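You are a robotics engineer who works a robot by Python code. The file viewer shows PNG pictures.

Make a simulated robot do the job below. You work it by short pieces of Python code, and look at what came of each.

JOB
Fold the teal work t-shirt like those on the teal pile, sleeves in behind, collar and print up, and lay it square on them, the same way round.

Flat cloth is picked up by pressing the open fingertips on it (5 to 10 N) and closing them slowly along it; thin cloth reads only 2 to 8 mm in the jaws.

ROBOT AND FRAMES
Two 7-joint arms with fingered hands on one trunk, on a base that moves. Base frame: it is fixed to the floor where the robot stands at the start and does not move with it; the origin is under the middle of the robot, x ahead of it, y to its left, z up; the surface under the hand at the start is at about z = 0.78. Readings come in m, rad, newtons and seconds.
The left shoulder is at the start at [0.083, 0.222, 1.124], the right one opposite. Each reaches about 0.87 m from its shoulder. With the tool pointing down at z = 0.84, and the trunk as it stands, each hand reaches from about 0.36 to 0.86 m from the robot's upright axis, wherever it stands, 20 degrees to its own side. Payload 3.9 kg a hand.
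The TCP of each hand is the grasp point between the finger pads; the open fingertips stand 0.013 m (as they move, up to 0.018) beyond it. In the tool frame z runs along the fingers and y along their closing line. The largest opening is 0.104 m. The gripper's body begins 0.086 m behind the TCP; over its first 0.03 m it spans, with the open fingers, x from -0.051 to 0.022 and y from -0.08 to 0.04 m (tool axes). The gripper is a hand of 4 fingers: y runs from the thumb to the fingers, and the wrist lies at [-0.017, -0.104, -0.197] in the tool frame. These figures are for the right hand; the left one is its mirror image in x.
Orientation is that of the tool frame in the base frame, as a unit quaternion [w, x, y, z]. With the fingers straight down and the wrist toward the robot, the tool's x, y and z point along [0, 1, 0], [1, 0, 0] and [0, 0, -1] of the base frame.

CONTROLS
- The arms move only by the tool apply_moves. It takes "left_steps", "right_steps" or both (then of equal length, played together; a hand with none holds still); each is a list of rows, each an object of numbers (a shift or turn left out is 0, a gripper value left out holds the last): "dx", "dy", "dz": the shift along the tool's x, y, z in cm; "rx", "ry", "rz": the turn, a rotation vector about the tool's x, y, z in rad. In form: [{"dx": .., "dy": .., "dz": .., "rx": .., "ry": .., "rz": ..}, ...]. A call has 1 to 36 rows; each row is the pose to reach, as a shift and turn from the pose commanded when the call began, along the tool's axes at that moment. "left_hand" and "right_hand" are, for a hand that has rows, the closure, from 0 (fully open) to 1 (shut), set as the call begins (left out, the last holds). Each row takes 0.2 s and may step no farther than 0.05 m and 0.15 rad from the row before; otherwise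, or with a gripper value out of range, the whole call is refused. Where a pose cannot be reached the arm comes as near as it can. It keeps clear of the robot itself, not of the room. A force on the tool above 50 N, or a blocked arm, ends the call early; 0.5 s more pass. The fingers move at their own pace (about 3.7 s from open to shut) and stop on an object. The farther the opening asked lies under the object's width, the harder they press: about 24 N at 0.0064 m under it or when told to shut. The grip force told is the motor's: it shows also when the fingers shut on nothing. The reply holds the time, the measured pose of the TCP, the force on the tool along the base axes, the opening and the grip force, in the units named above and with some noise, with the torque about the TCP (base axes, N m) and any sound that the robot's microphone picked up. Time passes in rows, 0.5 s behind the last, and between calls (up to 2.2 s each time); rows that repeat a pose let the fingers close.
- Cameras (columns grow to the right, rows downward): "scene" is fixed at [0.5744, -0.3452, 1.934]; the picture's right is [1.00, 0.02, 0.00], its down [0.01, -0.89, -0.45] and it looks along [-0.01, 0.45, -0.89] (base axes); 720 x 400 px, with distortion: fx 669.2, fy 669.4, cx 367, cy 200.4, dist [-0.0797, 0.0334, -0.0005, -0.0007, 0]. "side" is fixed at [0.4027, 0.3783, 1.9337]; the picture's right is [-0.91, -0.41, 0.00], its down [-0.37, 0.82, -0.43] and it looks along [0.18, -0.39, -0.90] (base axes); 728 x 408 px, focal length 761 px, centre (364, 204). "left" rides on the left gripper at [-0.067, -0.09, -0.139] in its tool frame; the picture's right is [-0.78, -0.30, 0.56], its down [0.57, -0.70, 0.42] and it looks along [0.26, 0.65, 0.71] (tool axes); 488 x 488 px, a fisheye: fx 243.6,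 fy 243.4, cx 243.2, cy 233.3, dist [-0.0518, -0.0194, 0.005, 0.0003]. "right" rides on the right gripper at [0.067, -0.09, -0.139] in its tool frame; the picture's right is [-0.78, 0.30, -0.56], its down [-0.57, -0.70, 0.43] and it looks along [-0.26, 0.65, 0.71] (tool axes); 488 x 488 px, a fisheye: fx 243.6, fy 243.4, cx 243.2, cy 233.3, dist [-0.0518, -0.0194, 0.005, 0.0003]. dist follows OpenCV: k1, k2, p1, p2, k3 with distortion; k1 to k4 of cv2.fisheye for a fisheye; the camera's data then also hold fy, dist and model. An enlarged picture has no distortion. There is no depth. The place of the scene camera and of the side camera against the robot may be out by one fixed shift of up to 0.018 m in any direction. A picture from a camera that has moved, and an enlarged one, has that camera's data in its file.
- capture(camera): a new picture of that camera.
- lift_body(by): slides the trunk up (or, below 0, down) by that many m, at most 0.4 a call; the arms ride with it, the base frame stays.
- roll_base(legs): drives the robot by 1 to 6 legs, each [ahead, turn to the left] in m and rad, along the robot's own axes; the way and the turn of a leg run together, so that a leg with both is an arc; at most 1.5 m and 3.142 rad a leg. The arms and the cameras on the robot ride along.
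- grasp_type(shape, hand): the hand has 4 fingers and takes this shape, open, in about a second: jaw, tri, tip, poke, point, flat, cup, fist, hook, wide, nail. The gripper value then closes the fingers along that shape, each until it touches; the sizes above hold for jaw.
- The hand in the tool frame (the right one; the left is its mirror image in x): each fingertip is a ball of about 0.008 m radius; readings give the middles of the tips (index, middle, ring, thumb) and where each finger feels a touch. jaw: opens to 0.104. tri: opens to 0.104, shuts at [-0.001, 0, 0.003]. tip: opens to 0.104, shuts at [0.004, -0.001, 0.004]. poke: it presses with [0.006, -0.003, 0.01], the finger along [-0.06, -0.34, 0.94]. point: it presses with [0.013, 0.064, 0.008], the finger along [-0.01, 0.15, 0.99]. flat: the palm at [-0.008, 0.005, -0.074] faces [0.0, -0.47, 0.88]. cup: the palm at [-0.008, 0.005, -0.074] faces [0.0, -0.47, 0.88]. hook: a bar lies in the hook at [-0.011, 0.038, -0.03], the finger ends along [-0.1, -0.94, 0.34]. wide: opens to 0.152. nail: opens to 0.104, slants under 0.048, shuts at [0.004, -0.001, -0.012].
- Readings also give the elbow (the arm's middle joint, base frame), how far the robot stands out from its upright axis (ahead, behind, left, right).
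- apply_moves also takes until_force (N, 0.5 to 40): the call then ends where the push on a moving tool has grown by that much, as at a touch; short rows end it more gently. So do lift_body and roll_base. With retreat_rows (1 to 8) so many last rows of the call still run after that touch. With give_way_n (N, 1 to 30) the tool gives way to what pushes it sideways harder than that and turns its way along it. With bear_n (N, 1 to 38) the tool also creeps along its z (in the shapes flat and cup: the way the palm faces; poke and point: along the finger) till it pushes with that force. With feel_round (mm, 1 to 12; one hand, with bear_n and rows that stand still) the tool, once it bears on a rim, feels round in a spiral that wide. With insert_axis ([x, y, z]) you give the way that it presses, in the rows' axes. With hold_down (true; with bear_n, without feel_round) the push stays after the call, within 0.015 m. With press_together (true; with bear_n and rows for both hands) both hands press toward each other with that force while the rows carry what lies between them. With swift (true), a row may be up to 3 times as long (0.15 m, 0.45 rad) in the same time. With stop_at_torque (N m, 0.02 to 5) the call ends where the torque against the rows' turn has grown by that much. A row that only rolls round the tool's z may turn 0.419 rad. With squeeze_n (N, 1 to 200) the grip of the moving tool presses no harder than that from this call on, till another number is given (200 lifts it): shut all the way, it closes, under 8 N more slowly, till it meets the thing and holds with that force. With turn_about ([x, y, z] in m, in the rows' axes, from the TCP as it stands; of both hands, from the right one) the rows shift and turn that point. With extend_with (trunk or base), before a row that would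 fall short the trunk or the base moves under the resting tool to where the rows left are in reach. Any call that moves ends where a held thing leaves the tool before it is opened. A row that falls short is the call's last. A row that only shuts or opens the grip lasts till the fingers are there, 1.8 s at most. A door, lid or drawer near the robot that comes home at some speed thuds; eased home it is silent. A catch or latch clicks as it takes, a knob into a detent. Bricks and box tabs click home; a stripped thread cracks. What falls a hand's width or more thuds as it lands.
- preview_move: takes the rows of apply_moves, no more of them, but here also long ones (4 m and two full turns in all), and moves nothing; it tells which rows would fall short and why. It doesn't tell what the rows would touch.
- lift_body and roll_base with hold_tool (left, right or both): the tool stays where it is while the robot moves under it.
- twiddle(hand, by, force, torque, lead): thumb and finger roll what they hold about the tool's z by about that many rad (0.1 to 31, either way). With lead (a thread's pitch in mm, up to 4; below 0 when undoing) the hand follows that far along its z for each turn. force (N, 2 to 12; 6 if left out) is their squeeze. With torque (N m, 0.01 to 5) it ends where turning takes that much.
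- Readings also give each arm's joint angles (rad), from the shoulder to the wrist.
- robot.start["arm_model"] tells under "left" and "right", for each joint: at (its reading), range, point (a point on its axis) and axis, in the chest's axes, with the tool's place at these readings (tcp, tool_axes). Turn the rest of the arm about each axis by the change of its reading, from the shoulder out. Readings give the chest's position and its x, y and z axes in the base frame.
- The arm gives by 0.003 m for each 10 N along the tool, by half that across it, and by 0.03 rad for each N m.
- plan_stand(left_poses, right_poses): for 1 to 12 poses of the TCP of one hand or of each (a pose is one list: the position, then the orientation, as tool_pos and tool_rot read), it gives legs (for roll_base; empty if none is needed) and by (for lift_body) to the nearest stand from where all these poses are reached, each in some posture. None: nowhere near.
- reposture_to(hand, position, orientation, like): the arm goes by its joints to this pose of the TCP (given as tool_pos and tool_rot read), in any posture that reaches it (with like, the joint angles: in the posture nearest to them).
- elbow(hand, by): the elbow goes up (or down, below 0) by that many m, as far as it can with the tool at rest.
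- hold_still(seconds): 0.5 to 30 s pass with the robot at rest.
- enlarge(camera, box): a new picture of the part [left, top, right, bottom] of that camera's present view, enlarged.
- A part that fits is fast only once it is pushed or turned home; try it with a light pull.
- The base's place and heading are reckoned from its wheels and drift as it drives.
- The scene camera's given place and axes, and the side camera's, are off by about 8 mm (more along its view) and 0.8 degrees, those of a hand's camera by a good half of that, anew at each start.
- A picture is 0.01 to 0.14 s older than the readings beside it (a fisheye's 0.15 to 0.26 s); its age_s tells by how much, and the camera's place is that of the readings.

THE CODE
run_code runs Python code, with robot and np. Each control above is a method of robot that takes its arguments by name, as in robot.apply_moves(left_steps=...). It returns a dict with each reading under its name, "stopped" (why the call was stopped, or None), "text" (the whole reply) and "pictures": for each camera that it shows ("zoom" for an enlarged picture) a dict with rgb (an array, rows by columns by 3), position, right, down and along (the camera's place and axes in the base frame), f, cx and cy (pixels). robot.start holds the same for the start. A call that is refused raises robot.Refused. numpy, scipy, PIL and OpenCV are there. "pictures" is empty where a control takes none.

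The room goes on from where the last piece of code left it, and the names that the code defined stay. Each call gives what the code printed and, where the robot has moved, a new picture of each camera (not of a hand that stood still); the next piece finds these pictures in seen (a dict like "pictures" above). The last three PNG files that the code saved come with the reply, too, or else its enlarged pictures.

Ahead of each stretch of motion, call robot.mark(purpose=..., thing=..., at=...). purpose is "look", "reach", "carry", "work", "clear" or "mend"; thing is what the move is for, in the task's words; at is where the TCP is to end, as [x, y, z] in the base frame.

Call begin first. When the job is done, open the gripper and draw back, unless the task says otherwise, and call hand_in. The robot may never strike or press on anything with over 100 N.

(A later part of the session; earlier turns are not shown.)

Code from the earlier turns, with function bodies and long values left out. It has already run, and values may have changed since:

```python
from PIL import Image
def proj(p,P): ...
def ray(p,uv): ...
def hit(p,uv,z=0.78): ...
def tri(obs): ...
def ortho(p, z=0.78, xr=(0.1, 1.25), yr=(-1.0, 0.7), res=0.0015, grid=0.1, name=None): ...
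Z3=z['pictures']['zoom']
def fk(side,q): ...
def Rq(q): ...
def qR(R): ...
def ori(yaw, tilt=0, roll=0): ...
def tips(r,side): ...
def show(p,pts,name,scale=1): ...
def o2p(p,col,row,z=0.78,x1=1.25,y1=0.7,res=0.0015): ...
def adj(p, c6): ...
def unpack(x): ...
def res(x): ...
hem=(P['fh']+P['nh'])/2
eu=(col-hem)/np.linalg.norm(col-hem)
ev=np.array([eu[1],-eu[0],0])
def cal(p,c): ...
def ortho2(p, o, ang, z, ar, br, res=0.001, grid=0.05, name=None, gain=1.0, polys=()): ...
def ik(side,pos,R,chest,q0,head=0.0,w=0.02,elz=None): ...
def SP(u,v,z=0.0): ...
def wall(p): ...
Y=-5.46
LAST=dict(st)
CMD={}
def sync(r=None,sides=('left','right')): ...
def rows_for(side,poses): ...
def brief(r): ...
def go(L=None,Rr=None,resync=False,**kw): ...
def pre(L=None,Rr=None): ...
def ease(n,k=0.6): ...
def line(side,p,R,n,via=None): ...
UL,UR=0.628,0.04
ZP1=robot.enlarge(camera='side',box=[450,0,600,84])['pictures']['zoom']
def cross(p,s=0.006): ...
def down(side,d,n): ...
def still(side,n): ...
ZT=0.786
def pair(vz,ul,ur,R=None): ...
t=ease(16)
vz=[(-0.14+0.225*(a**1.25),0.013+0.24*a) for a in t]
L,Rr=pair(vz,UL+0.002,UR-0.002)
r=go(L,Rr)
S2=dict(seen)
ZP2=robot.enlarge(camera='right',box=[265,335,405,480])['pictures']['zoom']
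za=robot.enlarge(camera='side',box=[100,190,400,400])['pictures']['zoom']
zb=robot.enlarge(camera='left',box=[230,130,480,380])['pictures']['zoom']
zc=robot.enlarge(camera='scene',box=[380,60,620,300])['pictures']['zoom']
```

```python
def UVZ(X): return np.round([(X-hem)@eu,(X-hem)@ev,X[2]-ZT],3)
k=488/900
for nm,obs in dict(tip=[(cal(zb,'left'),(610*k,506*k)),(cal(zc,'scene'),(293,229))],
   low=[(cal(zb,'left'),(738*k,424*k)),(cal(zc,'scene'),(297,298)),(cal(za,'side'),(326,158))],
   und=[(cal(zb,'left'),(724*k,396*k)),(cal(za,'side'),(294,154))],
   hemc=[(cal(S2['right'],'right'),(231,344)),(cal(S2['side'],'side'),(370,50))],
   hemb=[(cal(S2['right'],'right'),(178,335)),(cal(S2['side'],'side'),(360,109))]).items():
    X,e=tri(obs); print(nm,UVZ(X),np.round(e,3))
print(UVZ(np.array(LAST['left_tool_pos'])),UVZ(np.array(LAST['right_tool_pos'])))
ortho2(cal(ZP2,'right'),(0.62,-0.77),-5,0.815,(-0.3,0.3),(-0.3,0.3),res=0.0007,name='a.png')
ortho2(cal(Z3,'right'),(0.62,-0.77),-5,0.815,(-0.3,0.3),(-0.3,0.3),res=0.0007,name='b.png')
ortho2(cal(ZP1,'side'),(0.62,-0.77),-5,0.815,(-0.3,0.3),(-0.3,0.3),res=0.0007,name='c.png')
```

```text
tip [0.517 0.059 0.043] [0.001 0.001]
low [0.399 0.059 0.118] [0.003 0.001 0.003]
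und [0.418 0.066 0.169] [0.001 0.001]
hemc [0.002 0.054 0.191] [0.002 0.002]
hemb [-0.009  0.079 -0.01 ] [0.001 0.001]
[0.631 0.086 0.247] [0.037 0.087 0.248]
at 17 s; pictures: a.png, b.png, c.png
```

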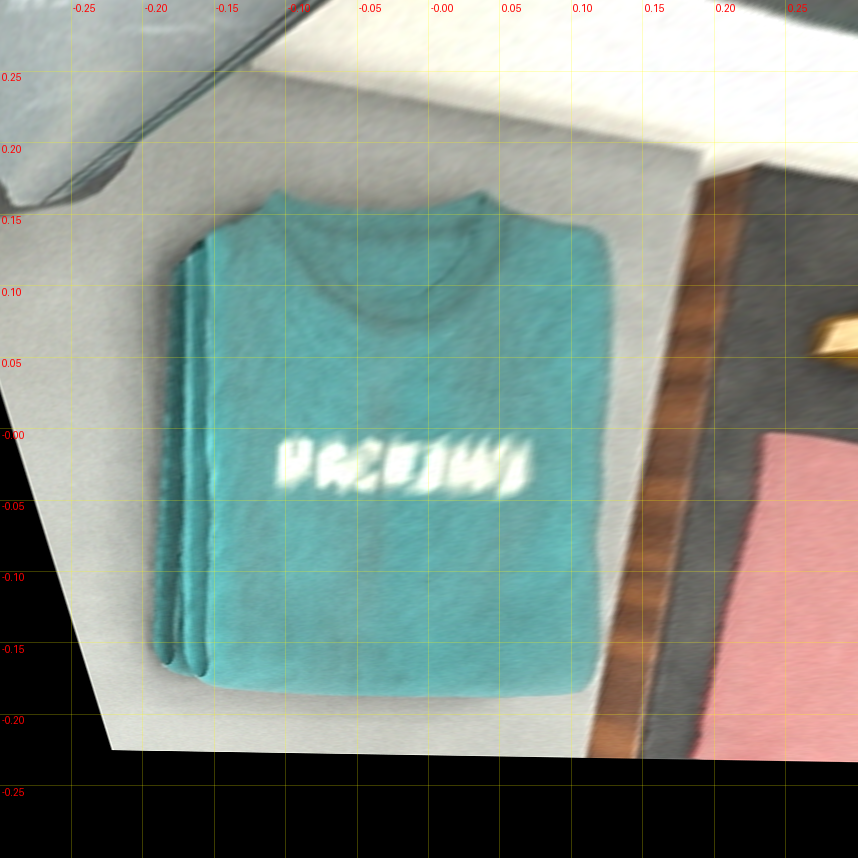

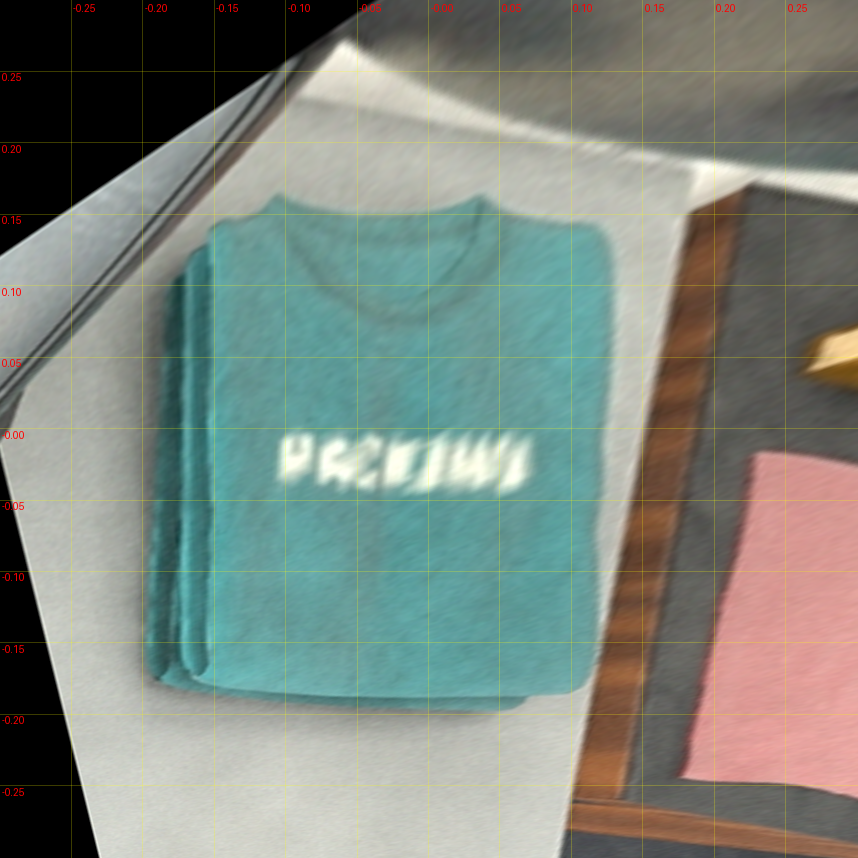

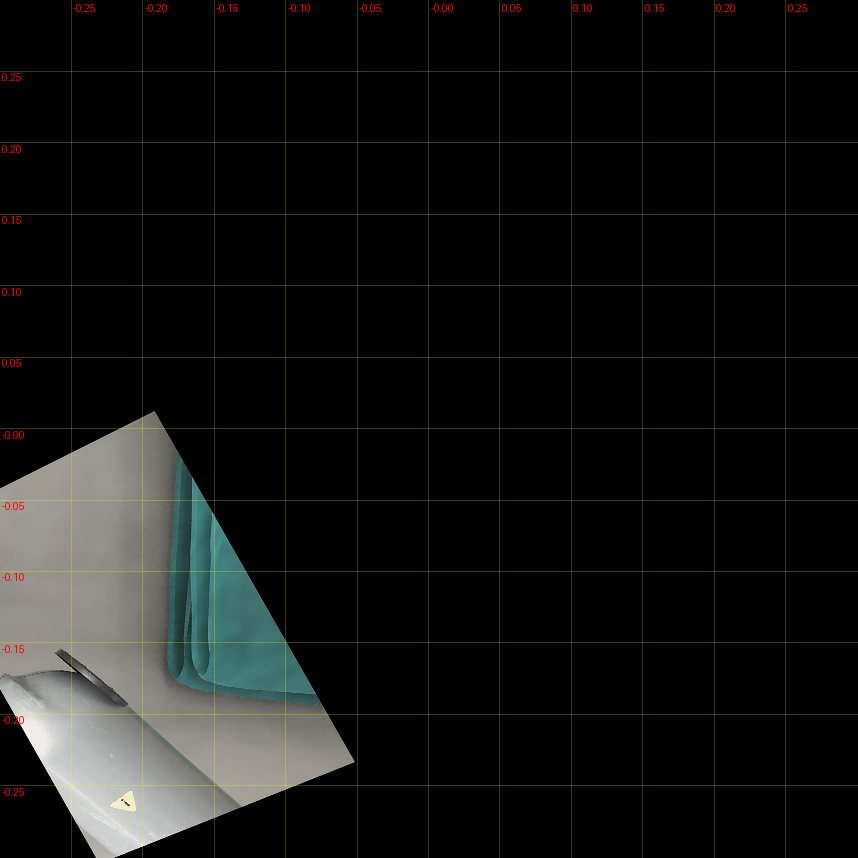

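```python
from scipy.interpolate import PchipInterpolator
def spline(K,n,k=0.4,wt=None):
    K=np.array(K,float); d=np.r_[0,np.cumsum(np.linalg.norm(np.diff(K[:,:2],axis=0),axis=1))]
    return PchipInterpolator(d/d[-1],K)(np.minimum(ease(n,k),1))
def foldposes(rows,ul,ur):
    # rows: v of the left hand, z, extra v of the right hand, tilt
    L=[];Rr=[];D=ul-ur
    for v,z,dv,tl in rows:
        a=np.degrees(np.arcsin(dv/D)); R=ori(Y+a,tl)
        L.append((SP(ul,v,z),R)); Rr.append((SP(ul-np.sqrt(D*D-dv*dv),v+dv,z),R))
    return L,Rr
K=[(0.085,0.253,0,0),(0.078,0.215,0,5),(0.02,0.155,0,15),(-0.04,0.098,0,25),(-0.095,0.058,-0.01,30),(-0.15,0.035,-0.028,30),(-0.2,0.024,-0.05,30)]
rows=spline(K,24)
L,Rr=foldposes(rows,UL+0.002,UR-0.002)
pre(L,Rr)
print(np.round(rows,3))
```

```text
right hand would fall short: row 15, 16, 17, 18, 19, 20, 21, 22, 23, 24 (row 15: joint 5 at its end (1 is at the shoulder); short by 0.021 m and 0.035 rad; another posture of the arm reaches the last pose; with extend_with the robot looks for a place from which the rows are in reach)
left fingertips at the last pose, as now bent (base frame): [[0.501, 0.343, 0.804], [0.504, 0.361, 0.804], [0.5, 0.38, 0.806], [0.487, 0.353, 0.797]]
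right fingertips at the last pose, as now bent (base frame): [[0.397, -0.226, 0.805], [0.395, -0.244, 0.805], [0.385, -0.26, 0.807], [0.381, -0.231, 0.797]]
[[ 8.4000e-02  2.4200e-01  0.0000e+00  1.3520e+00]
 [ 8.2000e-02  2.3000e-01  0.0000e+00  2.8570e+00]
 [ 7.9000e-02  2.1800e-01  0.0000e+00  4.4950e+00]
 [ 7.4000e-02  2.0700e-01  0.0000e+00  6.2390e+00]
 [ 6.6000e-02  1.9500e-01  0.0000e+00  8.0780e+00]
 [ 5.4000e-02  1.8400e-01  0.0000e+00  1.0009e+01]
 [ 4.0000e-02  1.7200e-01  0.0000e+00  1.2034e+01]
 [ 2.5000e-02  1.6000e-01  0.0000e+00  1.4162e+01]
 [ 1.2000e-02  1.4700e-01  0.0000e+00  1.6440e+01]
 [-2.0000e-03  1.3300e-01  0.0000e+00  1.8919e+01]
 [-1.6000e-02  1.2000e-01  0.0000e+00  2.1415e+01]
 [-3.0000e-02  1.0600e-01  0.0000e+00  2.3705e+01]
 [-4.5000e-02  9.4000e-02 -0.0000e+00  2.5619e+01]
 [-6.0000e-02  8.1000e-02 -2.0000e-03  2.7536e+01]
 [-7.6000e-02  7.0000e-02 -5.0000e-03  2.9146e+01]
 [-9.1000e-02  6.0000e-02 -9.0000e-03  2.9966e+01]
 [-1.0700e-01  5.2000e-02 -1.3000e-02  3.0000e+01]
 [-1.2300e-01  4.5000e-02 -1.8000e-02  3.0000e+01]
 [-1.3800e-01  3.9000e-02 -2.4000e-02  3.0000e+01]
 [-1.5200e-01  3.4000e-02 -2.9000e-02  3.0000e+01]
 [-1.6600e-01  3.1000e-02 -3.4000e-02  3.0000e+01]
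 [-1.7800e-01  2.8000e-02 -4.0000e-02  3.0000e+01]
 [-1.9000e-01  2.6000e-02 -4.5000e-02  3.0000e+01]
 [-2.0000e-01  2.4000e-02 -5.0000e-02  3.0000e+01]]
at 17 s; pictures: scene, side
```

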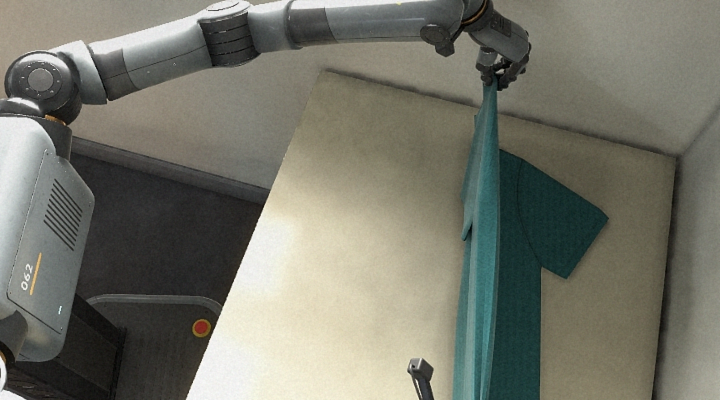

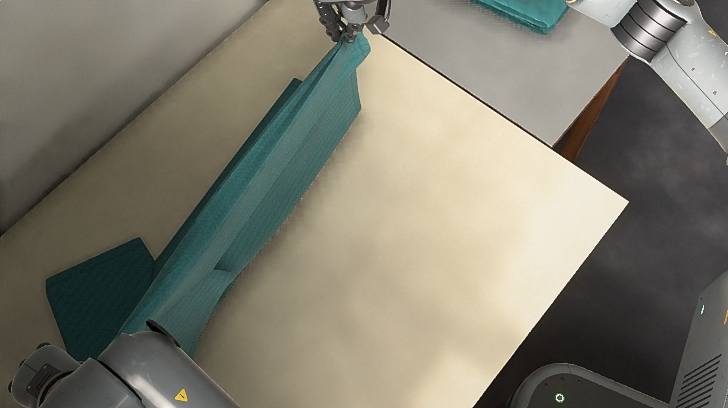

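```python
for f in (0.8,0.67,0.5):
    rw=rows.copy(); rw[:,3]*=f
    L,Rr=foldposes(rw,UL+0.002,UR-0.002); print(f); pre(L,Rr)
```

```text
0.8
right hand would fall short: row 17, 18, 19, 20, 21, 22, 23, 24 (row 17: joint 5 at its end (1 is at the shoulder); short by 0.017 m and 0.0 rad; another posture of the arm reaches the last pose; with extend_with the robot looks for a place from which the rows are in reach)
left fingertips at the last pose, as now bent (base frame): [[0.501, 0.343, 0.804], [0.504, 0.361, 0.804], [0.5, 0.38, 0.806], [0.486, 0.353, 0.798]]
right fingertips at the last pose, as now bent (base frame): [[0.397, -0.226, 0.804], [0.395, -0.244, 0.805], [0.385, -0.26, 0.807], [0.38, -0.231, 0.798]]
0.67
right hand would fall short: row 19, 20, 21, 22, 23, 24 (row 19: joint 5 at its end (1 is at the shoulder); short by 0.006 m and 0.0 rad; another posture of the arm reaches the last pose; with extend_with the robot looks for a place from which the rows are in reach)
left fingertips at the last pose, as now bent (base frame): [[0.501, 0.343, 0.803], [0.504, 0.361, 0.803], [0.5, 0.38, 0.806], [0.486, 0.353, 0.798]]
right fingertips at the last pose, as now bent (base frame): [[0.397, -0.226, 0.804], [0.394, -0.244, 0.804], [0.385, -0.26, 0.807], [0.379, -0.231, 0.799]]
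0.5
right hand would fall short: row 23, 24 (row 23: joint 4, 5 at its end (1 is at the shoulder); short by 0.017 m and 0.017 rad; another posture of the arm reaches the last pose; with extend_with the robot looks for a place from which the rows are in reach)
left fingertips at the last pose, as now bent (base frame): [[0.5, 0.343, 0.803], [0.504, 0.361, 0.802], [0.5, 0.38, 0.806], [0.485, 0.353, 0.799]]
right fingertips at the last pose, as now bent (base frame): [[0.397, -0.226, 0.803], [0.394, -0.244, 0.803], [0.385, -0.26, 0.807], [0.379, -0.231, 0.8]]
at 17 s; pictures: scene, side
```

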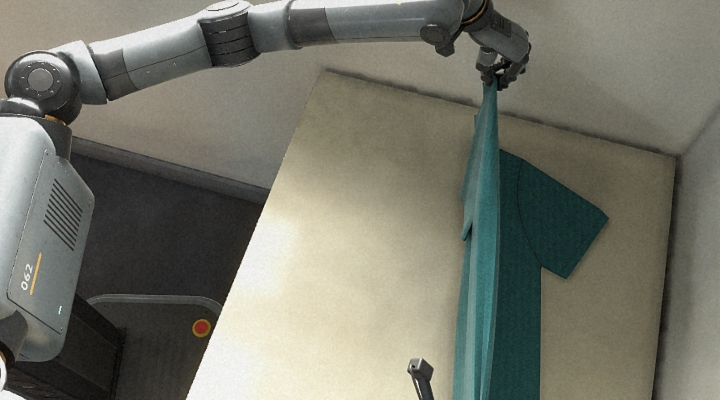

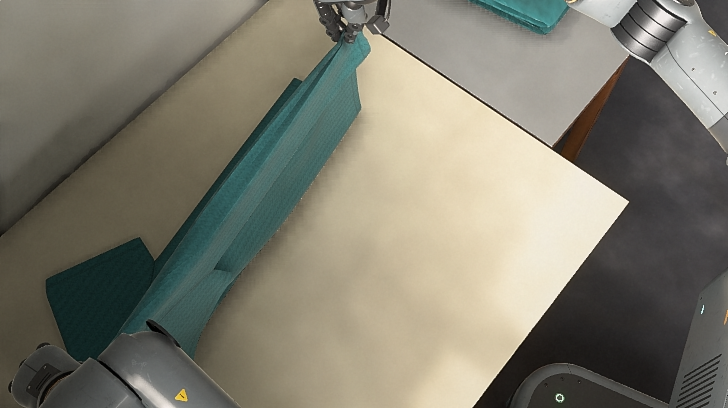

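```python
K=[(0.085,0.253,0,0),(0.078,0.215,0,5),(0.02,0.155,0,14),(-0.04,0.098,0,21),(-0.095,0.058,-0.005,21),(-0.15,0.035,-0.015,17),(-0.2,0.023,-0.025,13)]
rows=spline(K,24)
L,Rr=foldposes(rows,UL+0.002,UR-0.002)
p=pre(L,Rr)
if 'every row' in p['text']:
    robot.mark(purpose='work',thing='teal work t-shirt, fold the near side and sleeve behind',at=L[-1][0].tolist())
    r=go(L[:18],Rr[:18])
    robot.enlarge(camera='right',box=[130,200,330,400])
```

```text
every row is in reach
left fingertips at the last pose, as now bent (base frame): [[0.501, 0.344, 0.801], [0.503, 0.361, 0.801], [0.499, 0.38, 0.805], [0.485, 0.353, 0.798]]
right fingertips at the last pose, as now bent (base frame): [[0.421, -0.23, 0.802], [0.419, -0.248, 0.802], [0.411, -0.265, 0.806], [0.403, -0.235, 0.799]]
t 21.1 stopped None
left [0.5714, 0.3436, 0.8256] F [0.0, -0.7, -0.4] w 0.0 g 23.6 q [-0.108, 1.019, -0.195, 2.061, 0.461, -0.696, 0.604] el [0.0731, 0.4669, 0.962]
right [0.506, -0.2449, 0.8265] F [-0.2, 1.0, 1.3] w 0.0 g 24.1 q [0.276, 1.421, -0.543, 2.306, -2.81, 1.051, -1.812] el [0.1381, -0.503, 1.0741]
base [-0.0012, 0.0001, 0.001] chest [0.0003, -0.0001, 1.1204]
at 21 s; pictures: scene, right, left, side, 036_zoom.png
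```

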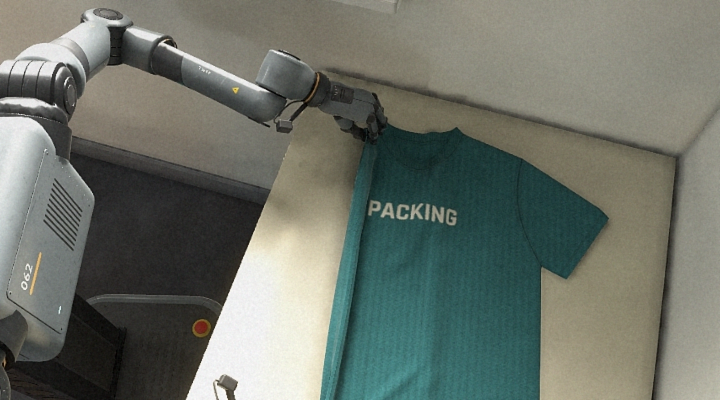

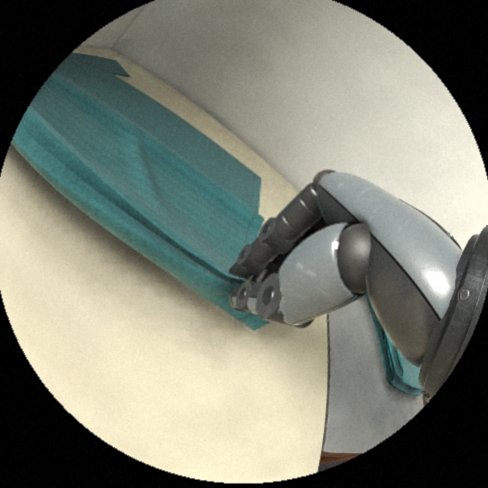

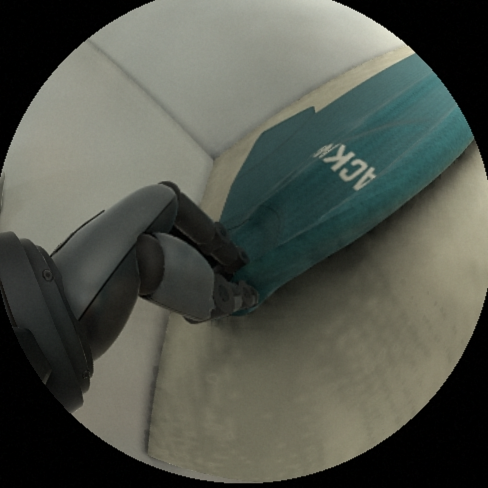

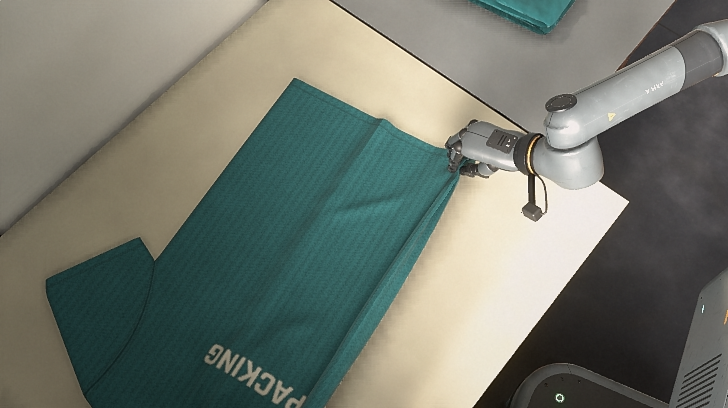

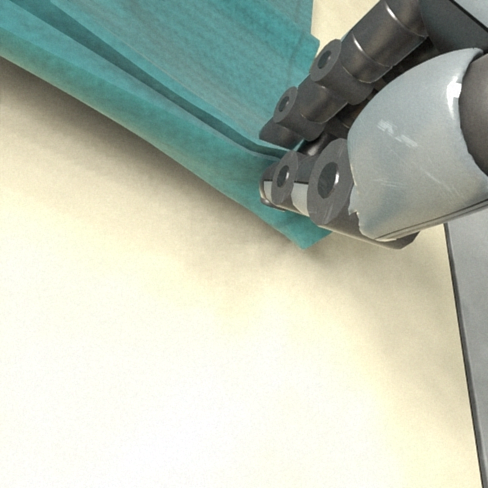

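```python
r=go(L[18:],Rr[18:])
robot.enlarge(camera='right',box=[130,200,330,400]);robot.enlarge(camera='left',box=[170,200,370,400]);robot.enlarge(camera='side',box=[370,100,570,260]);
```

```text
t 23.2 stopped None
left [0.4947, 0.3507, 0.8053] F [0.0, -1.2, 0.0] w 0.0 g 24.2 q [-0.382, 1.122, -0.079, 2.224, 0.518, -0.684, 0.604] el [0.0159, 0.4809, 0.997]
right [0.414, -0.2351, 0.8058] F [-0.2, 0.5, 1.4] w 0.0 g 24.6 q [-0.045, 1.456, -0.346, 2.508, -2.808, 1.141, -1.78] el [0.0908, -0.5099, 1.0759]
base [-0.0012, 0.0001, 0.001] chest [-0.0001, -0.0002, 1.1203]
at 23 s; pictures: scene, right, left, side, 039_zoom.png, 040_zoom.png, 041_zoom.png
```

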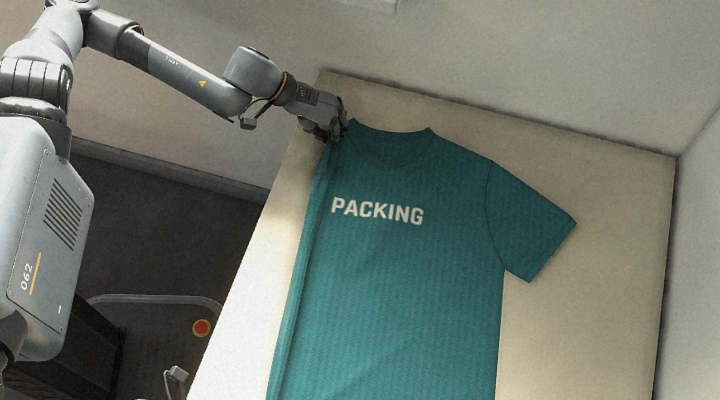

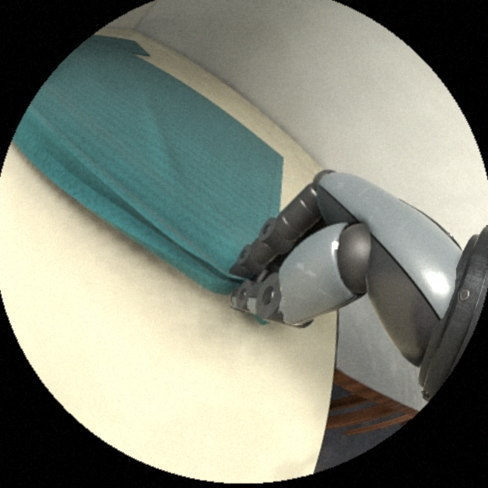

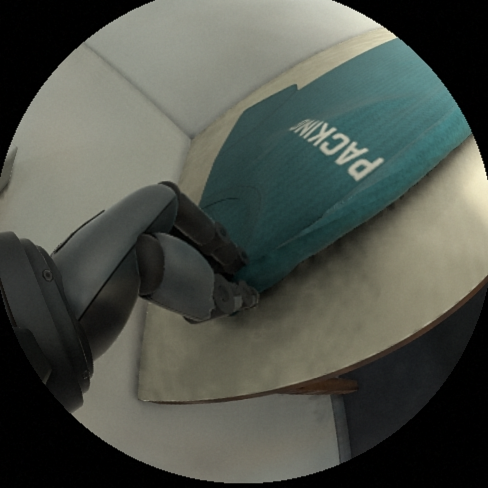

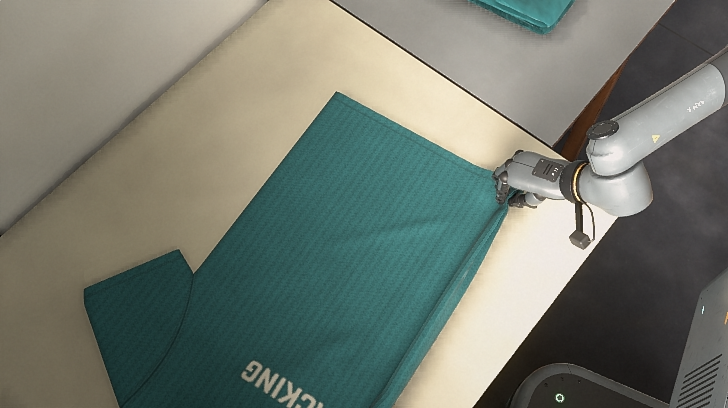

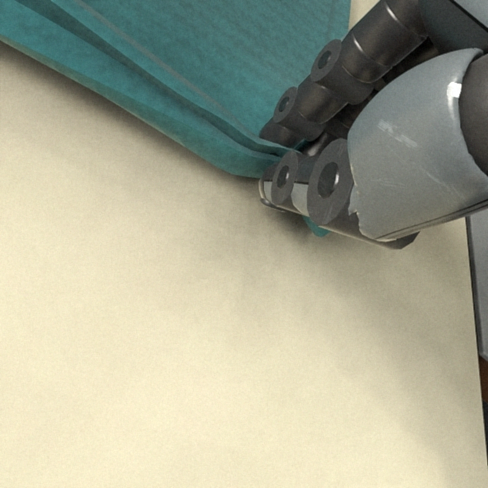

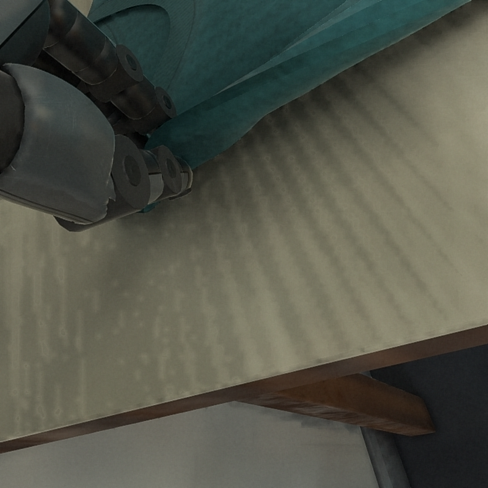

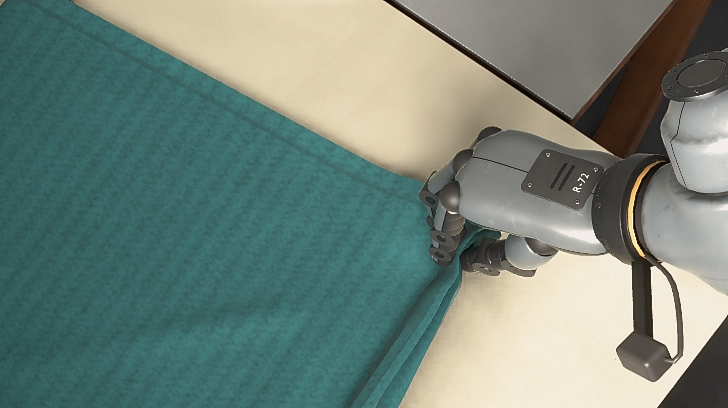

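```python
rows=[(-0.202,0.024,-0.025,11),(-0.205,0.025,-0.025,9),(-0.208,0.026,-0.025,7),(-0.211,0.027,-0.025,5),(-0.214,0.029,-0.025,3),(-0.217,0.035,-0.025,1),(-0.219,0.048,-0.025,0),(-0.217,0.068,-0.025,0),(-0.205,0.09,-0.025,0),(-0.18,0.105,-0.025,0),(-0.15,0.11,-0.025,0),(-0.125,0.11,-0.025,0)]
L,Rr=foldposes(rows,UL+0.002,UR-0.002)
p=pre(L,Rr)
if 'every row' in p['text']:
    robot.mark(purpose='clear',thing='teal work t-shirt, near fold',at=L[-1][0].tolist())
    r=go(L,Rr,left_hand=0.42,right_hand=0.42)
    def shirtmaps(tag=''):
        a=robot.capture(camera='scene')['pictures']['scene']; b=robot.capture(camera='side')['pictures']['side']
        ortho2(cal(a,'scene'),hem,84.54,ZT+0.002,(-0.1,0.78),(-0.4,0.42),res=0.001,name='a.png',gain=1.4)
        ortho2(cal(b,'side'),hem,84.54,ZT+0.002,(-0.1,0.78),(-0.4,0.42),res=0.001,name='b.png',gain=1.3)
    shirtmaps()
```

```text
every row is in reach
left fingertips at the last pose, as now bent (base frame): [[0.576, 0.337, 0.886], [0.577, 0.355, 0.886], [0.574, 0.373, 0.891], [0.559, 0.346, 0.887]]
right fingertips at the last pose, as now bent (base frame): [[0.495, -0.237, 0.887], [0.494, -0.255, 0.887], [0.486, -0.272, 0.892], [0.477, -0.242, 0.888]]
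t 26.2 stopped None
left [0.5698, 0.344, 0.8912] F [0.4, 0.1, -0.5] w 0.0601 g 0.0 q [0.258, 1.346, -0.304, 2.051, 1.049, -1.059, 0.552] el [0.1421, 0.4988, 1.059]
right [0.4896, -0.2432, 0.8919] F [-0.4, 0.0, 0.0] w 0.0598 g 0.0 q [0.394, 1.403, -0.333, 2.178, -2.173, 1.306, -2.187] el [0.1568, -0.5, 1.084]
base [-0.0012, 0.0001, 0.001] chest [0.0004, -0.0002, 1.1197]
at 26 s; pictures: scene, right, left, side, a.png, b.png
```

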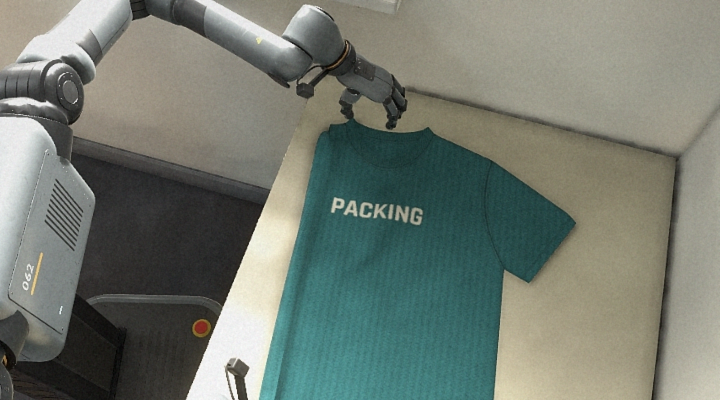

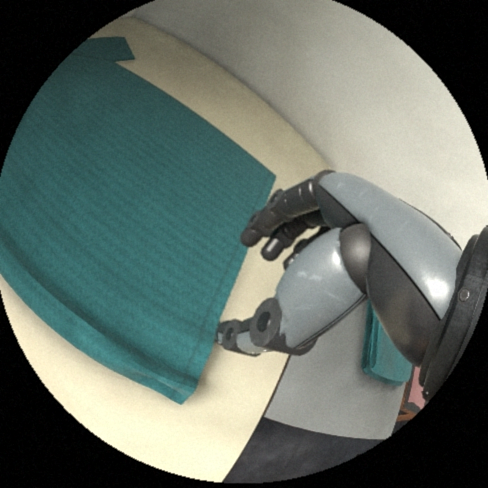

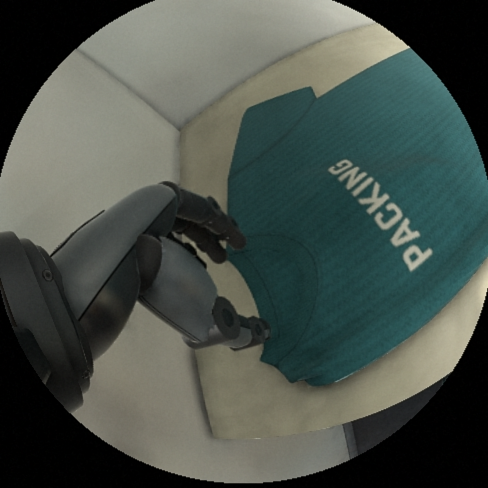

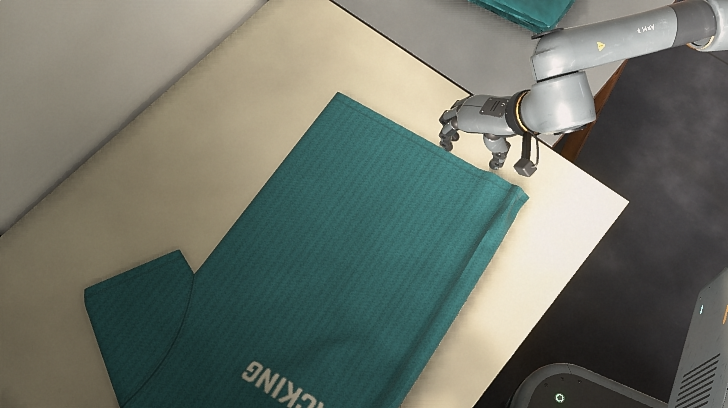

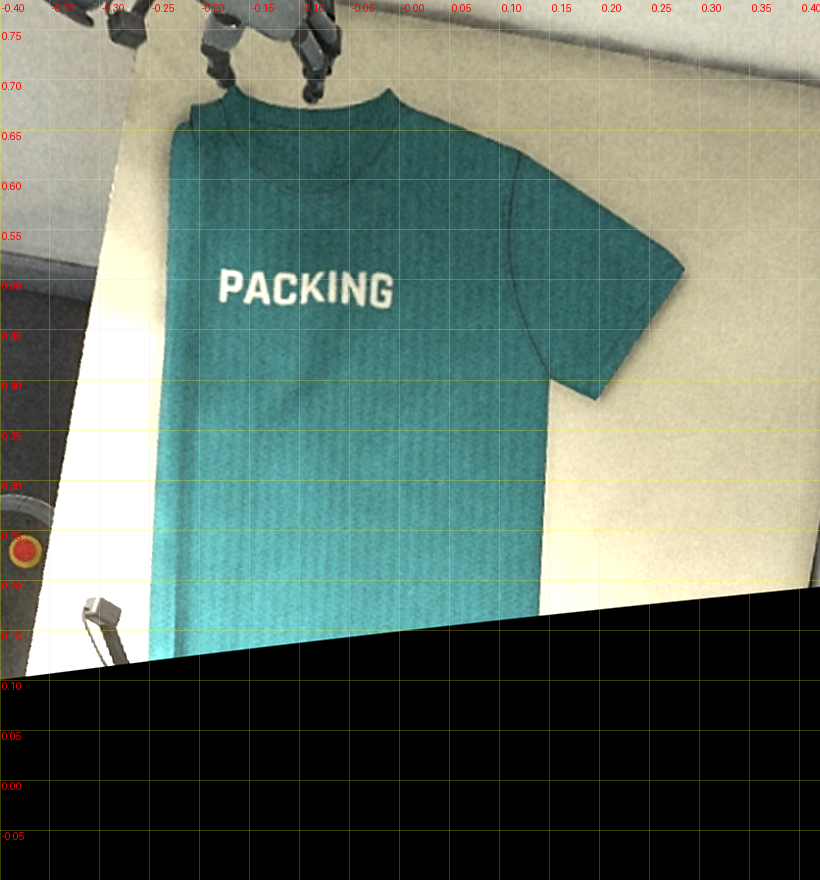

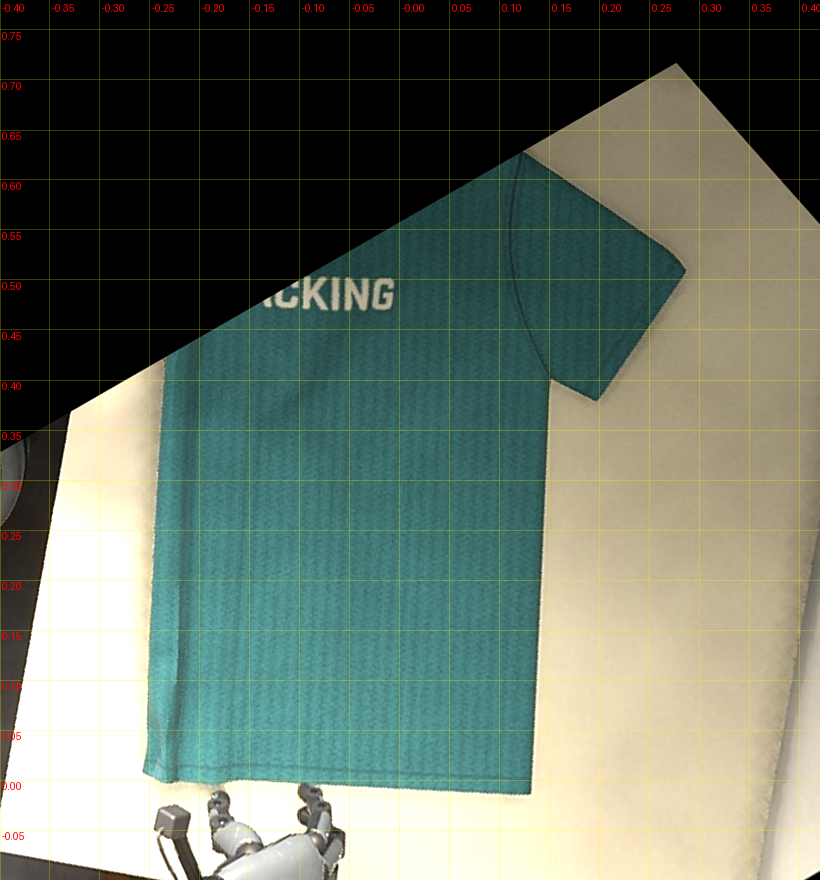

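```python
S3=dict(seen)
a=robot.enlarge(camera='right',box=[110,310,250,450])['pictures']['zoom']
b=robot.enlarge(camera='left',box=[240,290,390,440])['pictures']['zoom']
c=robot.enlarge(camera='side',box=[450,160,570,230])['pictures']['zoom']
Image.fromarray(a['rgb']).resize((800,800),Image.LANCZOS).save('a.png')
Image.fromarray(np.clip(b['rgb']*1.7,0,255).astype(np.uint8)).resize((800,800),Image.LANCZOS).save('b.png')
Image.fromarray(c['rgb']).save('c.png')
```

```text
at 26 s; pictures: a.png, b.png, c.png
```

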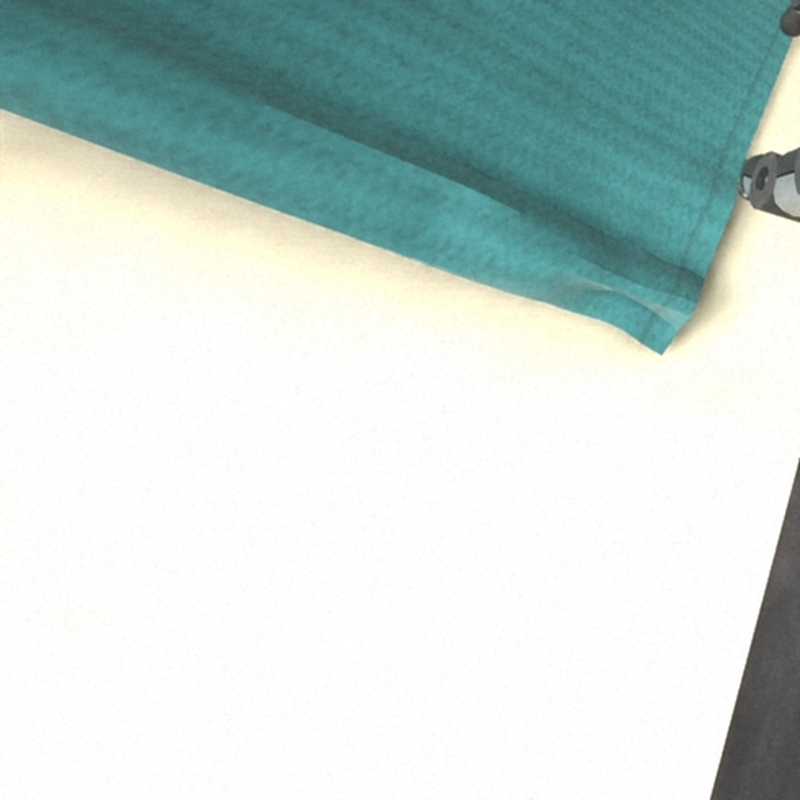

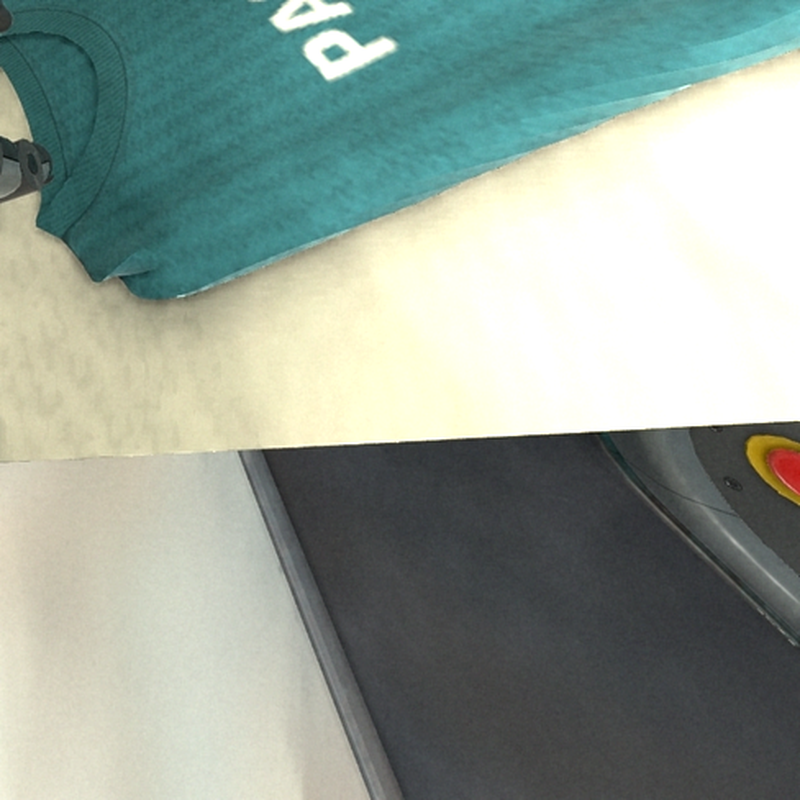

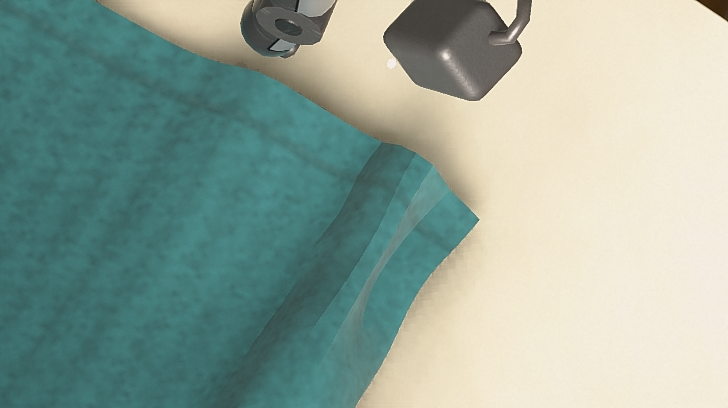

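```python
hem0,eu0,ev0=hem.copy(),eu.copy(),ev.copy()
h1=SP(-0.003,-0.116); c1=SP(0.693,-0.087)
hem=h1; eu=(c1-h1)/np.linalg.norm(c1-h1); ev=np.array([eu[1],-eu[0],0]); Y=np.degrees(np.arctan2(ev[1],ev[0])); print(hem,Y)
UL,UR=0.622,0.04; VF=0.138
pl,pr=SP(UL,VF,0.026),SP(UR,VF,0.026)
La=line('left',pl,ori(Y),9,via=pl+[0,0,0.09]); Ra=line('right',pr,ori(Y),9,via=pr+[0,0,0.09])
for tl in (-20,-28,-35):
    K=[(-0.085,0.245,0,0),(-0.078,0.213,0,tl*0.25),(-0.025,0.15,0,tl*0.65),(0.03,0.09,0,tl),(0.075,0.052,0,tl),(0.115,0.032,0,tl*0.8),(0.15,0.023,0,tl*0.6)]
    L,Rr=foldposes(spline(K,20),UL,UR); print(tl); pre(La[-1:]+L,Ra[-1:]+Rr)
```

```text
[ 0.51836268 -0.2873067   0.786     ] -7.84295503412422
-20
every row is in reach
left fingertips at the last pose, as now bent (base frame): [[0.786, 0.294, 0.792], [0.789, 0.315, 0.791], [0.793, 0.337, 0.794], [0.713, 0.314, 0.809]]
right fingertips at the last pose, as now bent (base frame): [[0.709, -0.265, 0.793], [0.707, -0.286, 0.792], [0.704, -0.308, 0.796], [0.634, -0.264, 0.81]]
-28
every row is in reach
left fingertips at the last pose, as now bent (base frame): [[0.785, 0.294, 0.789], [0.788, 0.315, 0.788], [0.792, 0.337, 0.791], [0.714, 0.314, 0.812]]
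right fingertips at the last pose, as now bent (base frame): [[0.708, -0.265, 0.79], [0.706, -0.286, 0.789], [0.703, -0.308, 0.793], [0.635, -0.264, 0.813]]
-35
left hand would fall short: row 18, 19, 20, 21 (row 18: the arm is stretched; short by 0.009 m and 0.017 rad; no clear posture reaches the last pose from here; it does with the base 0.1 m ahead and 0.0 to the left; it does with the tool turned by [0.297, -0.419, -0.14] rad about the base axes; with extend_with the robot looks for a place from which the rows are in reach)
left fingertips at the last pose, as now bent (base frame): [[0.784, 0.294, 0.786], [0.787, 0.315, 0.786], [0.791, 0.337, 0.789], [0.715, 0.314, 0.815]]
right fingertips at the last pose, as now bent (base frame): [[0.707, -0.265, 0.787], [0.704, -0.286, 0.787], [0.702, -0.308, 0.79], [0.635, -0.264, 0.816]]
at 26 s; pictures: scene, side
```

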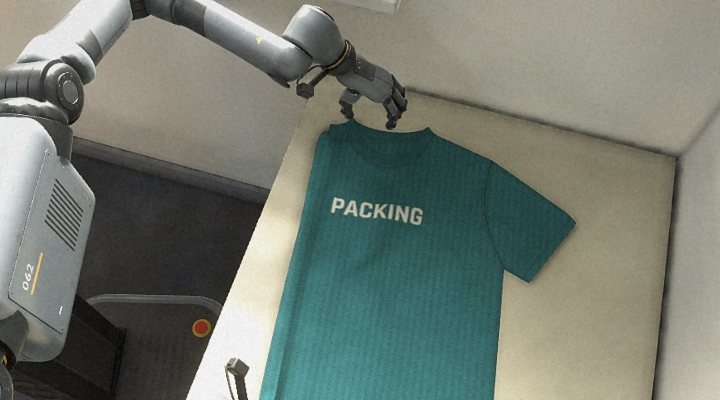

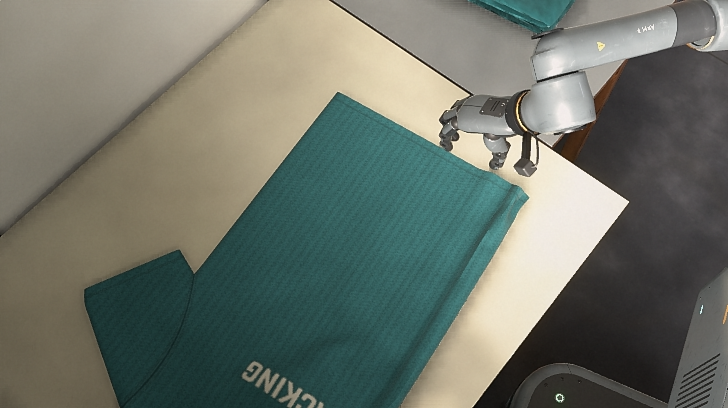

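```python
robot.mark(purpose='reach',thing='teal work t-shirt, far fold line',at=SP(UL,VF,0.012).tolist())
r=go(La,Ra)
r=go(down('left',0.02,5),down('right',0.02,5),until_force=2.5)
r=go(still('left',3),still('right',3),bear_n=7,resync=True)
ok=min(r['left_ft_force'][2],r['right_ft_force'][2])>3.5
if ok:
    robot.mark(purpose='work',thing='teal work t-shirt, pinch the far fold line',at=SP(UL,VF-0.03,0.012).tolist())
    def slide(side,vec,n,m):
        p,R=CMD[side]; return [(p+vec*min(1,(i+1)/n),R) for i in range(m)]
    r=go(slide('left',-0.029*ev,11,13),slide('right',-0.029*ev,11,13),bear_n=7,left_hand=1,right_hand=1,resync=True)
    shirtmaps()
```

```text
t 28.4 stopped None
left [0.74, 0.3106, 0.8064] F [-0.1, 0.1, 0.2] w 0.0601 g 0.1 q [0.81, 0.803, -0.684, 1.21, 0.918, -0.956, 0.293] el [0.2912, 0.3869, 1.005]
right [0.6607, -0.2681, 0.8065] F [-0.1, 0.0, 0.3] w 0.0598 g 0.1 q [0.682, 0.962, -0.574, 1.443, -2.36, 1.112, -2.532] el [0.2521, -0.429, 1.0111]
base [-0.0012, 0.0001, 0.001] chest [0.0003, -0.0002, 1.1198]
t 29.7 stopped stopped in row 4 (left hand): the force on the tool changed by as much as was asked; the commanded pose now lies on the row's line, as far along as the tool got
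left [0.7401, 0.3105, 0.7994] F [0.6, -0.1, 1.0] w 0.0598 g 0.0 q [0.805, 0.792, -0.688, 1.196, 0.911, -0.941, 0.29] el [0.2909, 0.3851, 1.002]
right [0.6607, -0.268, 0.7989] F [-0.1, 0.1, 0.1] w 0.0598 g 0.0 q [0.677, 0.956, -0.585, 1.433, -2.368, 1.094, -2.529] el [0.2519, -0.428, 1.009]
base [-0.0012, 0.0001, 0.001] chest [-0.0001, -0.0003, 1.1196]
t 30.7 stopped None
left [0.7397, 0.3106, 0.7984] F [0.0, -0.1, 4.8] w 0.0601 g 0.0 q [0.799, 0.791, -0.688, 1.196, 0.906, -0.93, 0.291] el [0.29, 0.385, 1.001]
right [0.661, -0.268, 0.7966] F [-0.3, 0.6, 6.2] w 0.059 g 0.0 q [0.674, 0.953, -0.588, 1.429, -2.375, 1.079, -2.525] el [0.252, -0.428, 1.008]
base [-0.0012, 0.0001, 0.001] chest [-0.0016, -0.0, 1.1197]
t 33.8 stopped None
left [0.7112, 0.3133, 0.799] F [0.3, -0.8, 7.0] w 0.0 g 24.6 q [0.7, 0.864, -0.654, 1.367, 0.871, -0.956, 0.36] el [0.2649, 0.4079, 0.9949]
right [0.6321, -0.2637, 0.7977] F [0.5, 1.1, 8.2] w 0.0 g 23.8 q [0.614, 1.018, -0.581, 1.562, -2.374, 1.103, -2.456] el [0.2341, -0.443, 1.011]
base [-0.0012, 0.0001, 0.001] chest [-0.0018, -0.0003, 1.1196]
at 34 s; pictures: scene, right, left, side, a.png, b.png
```

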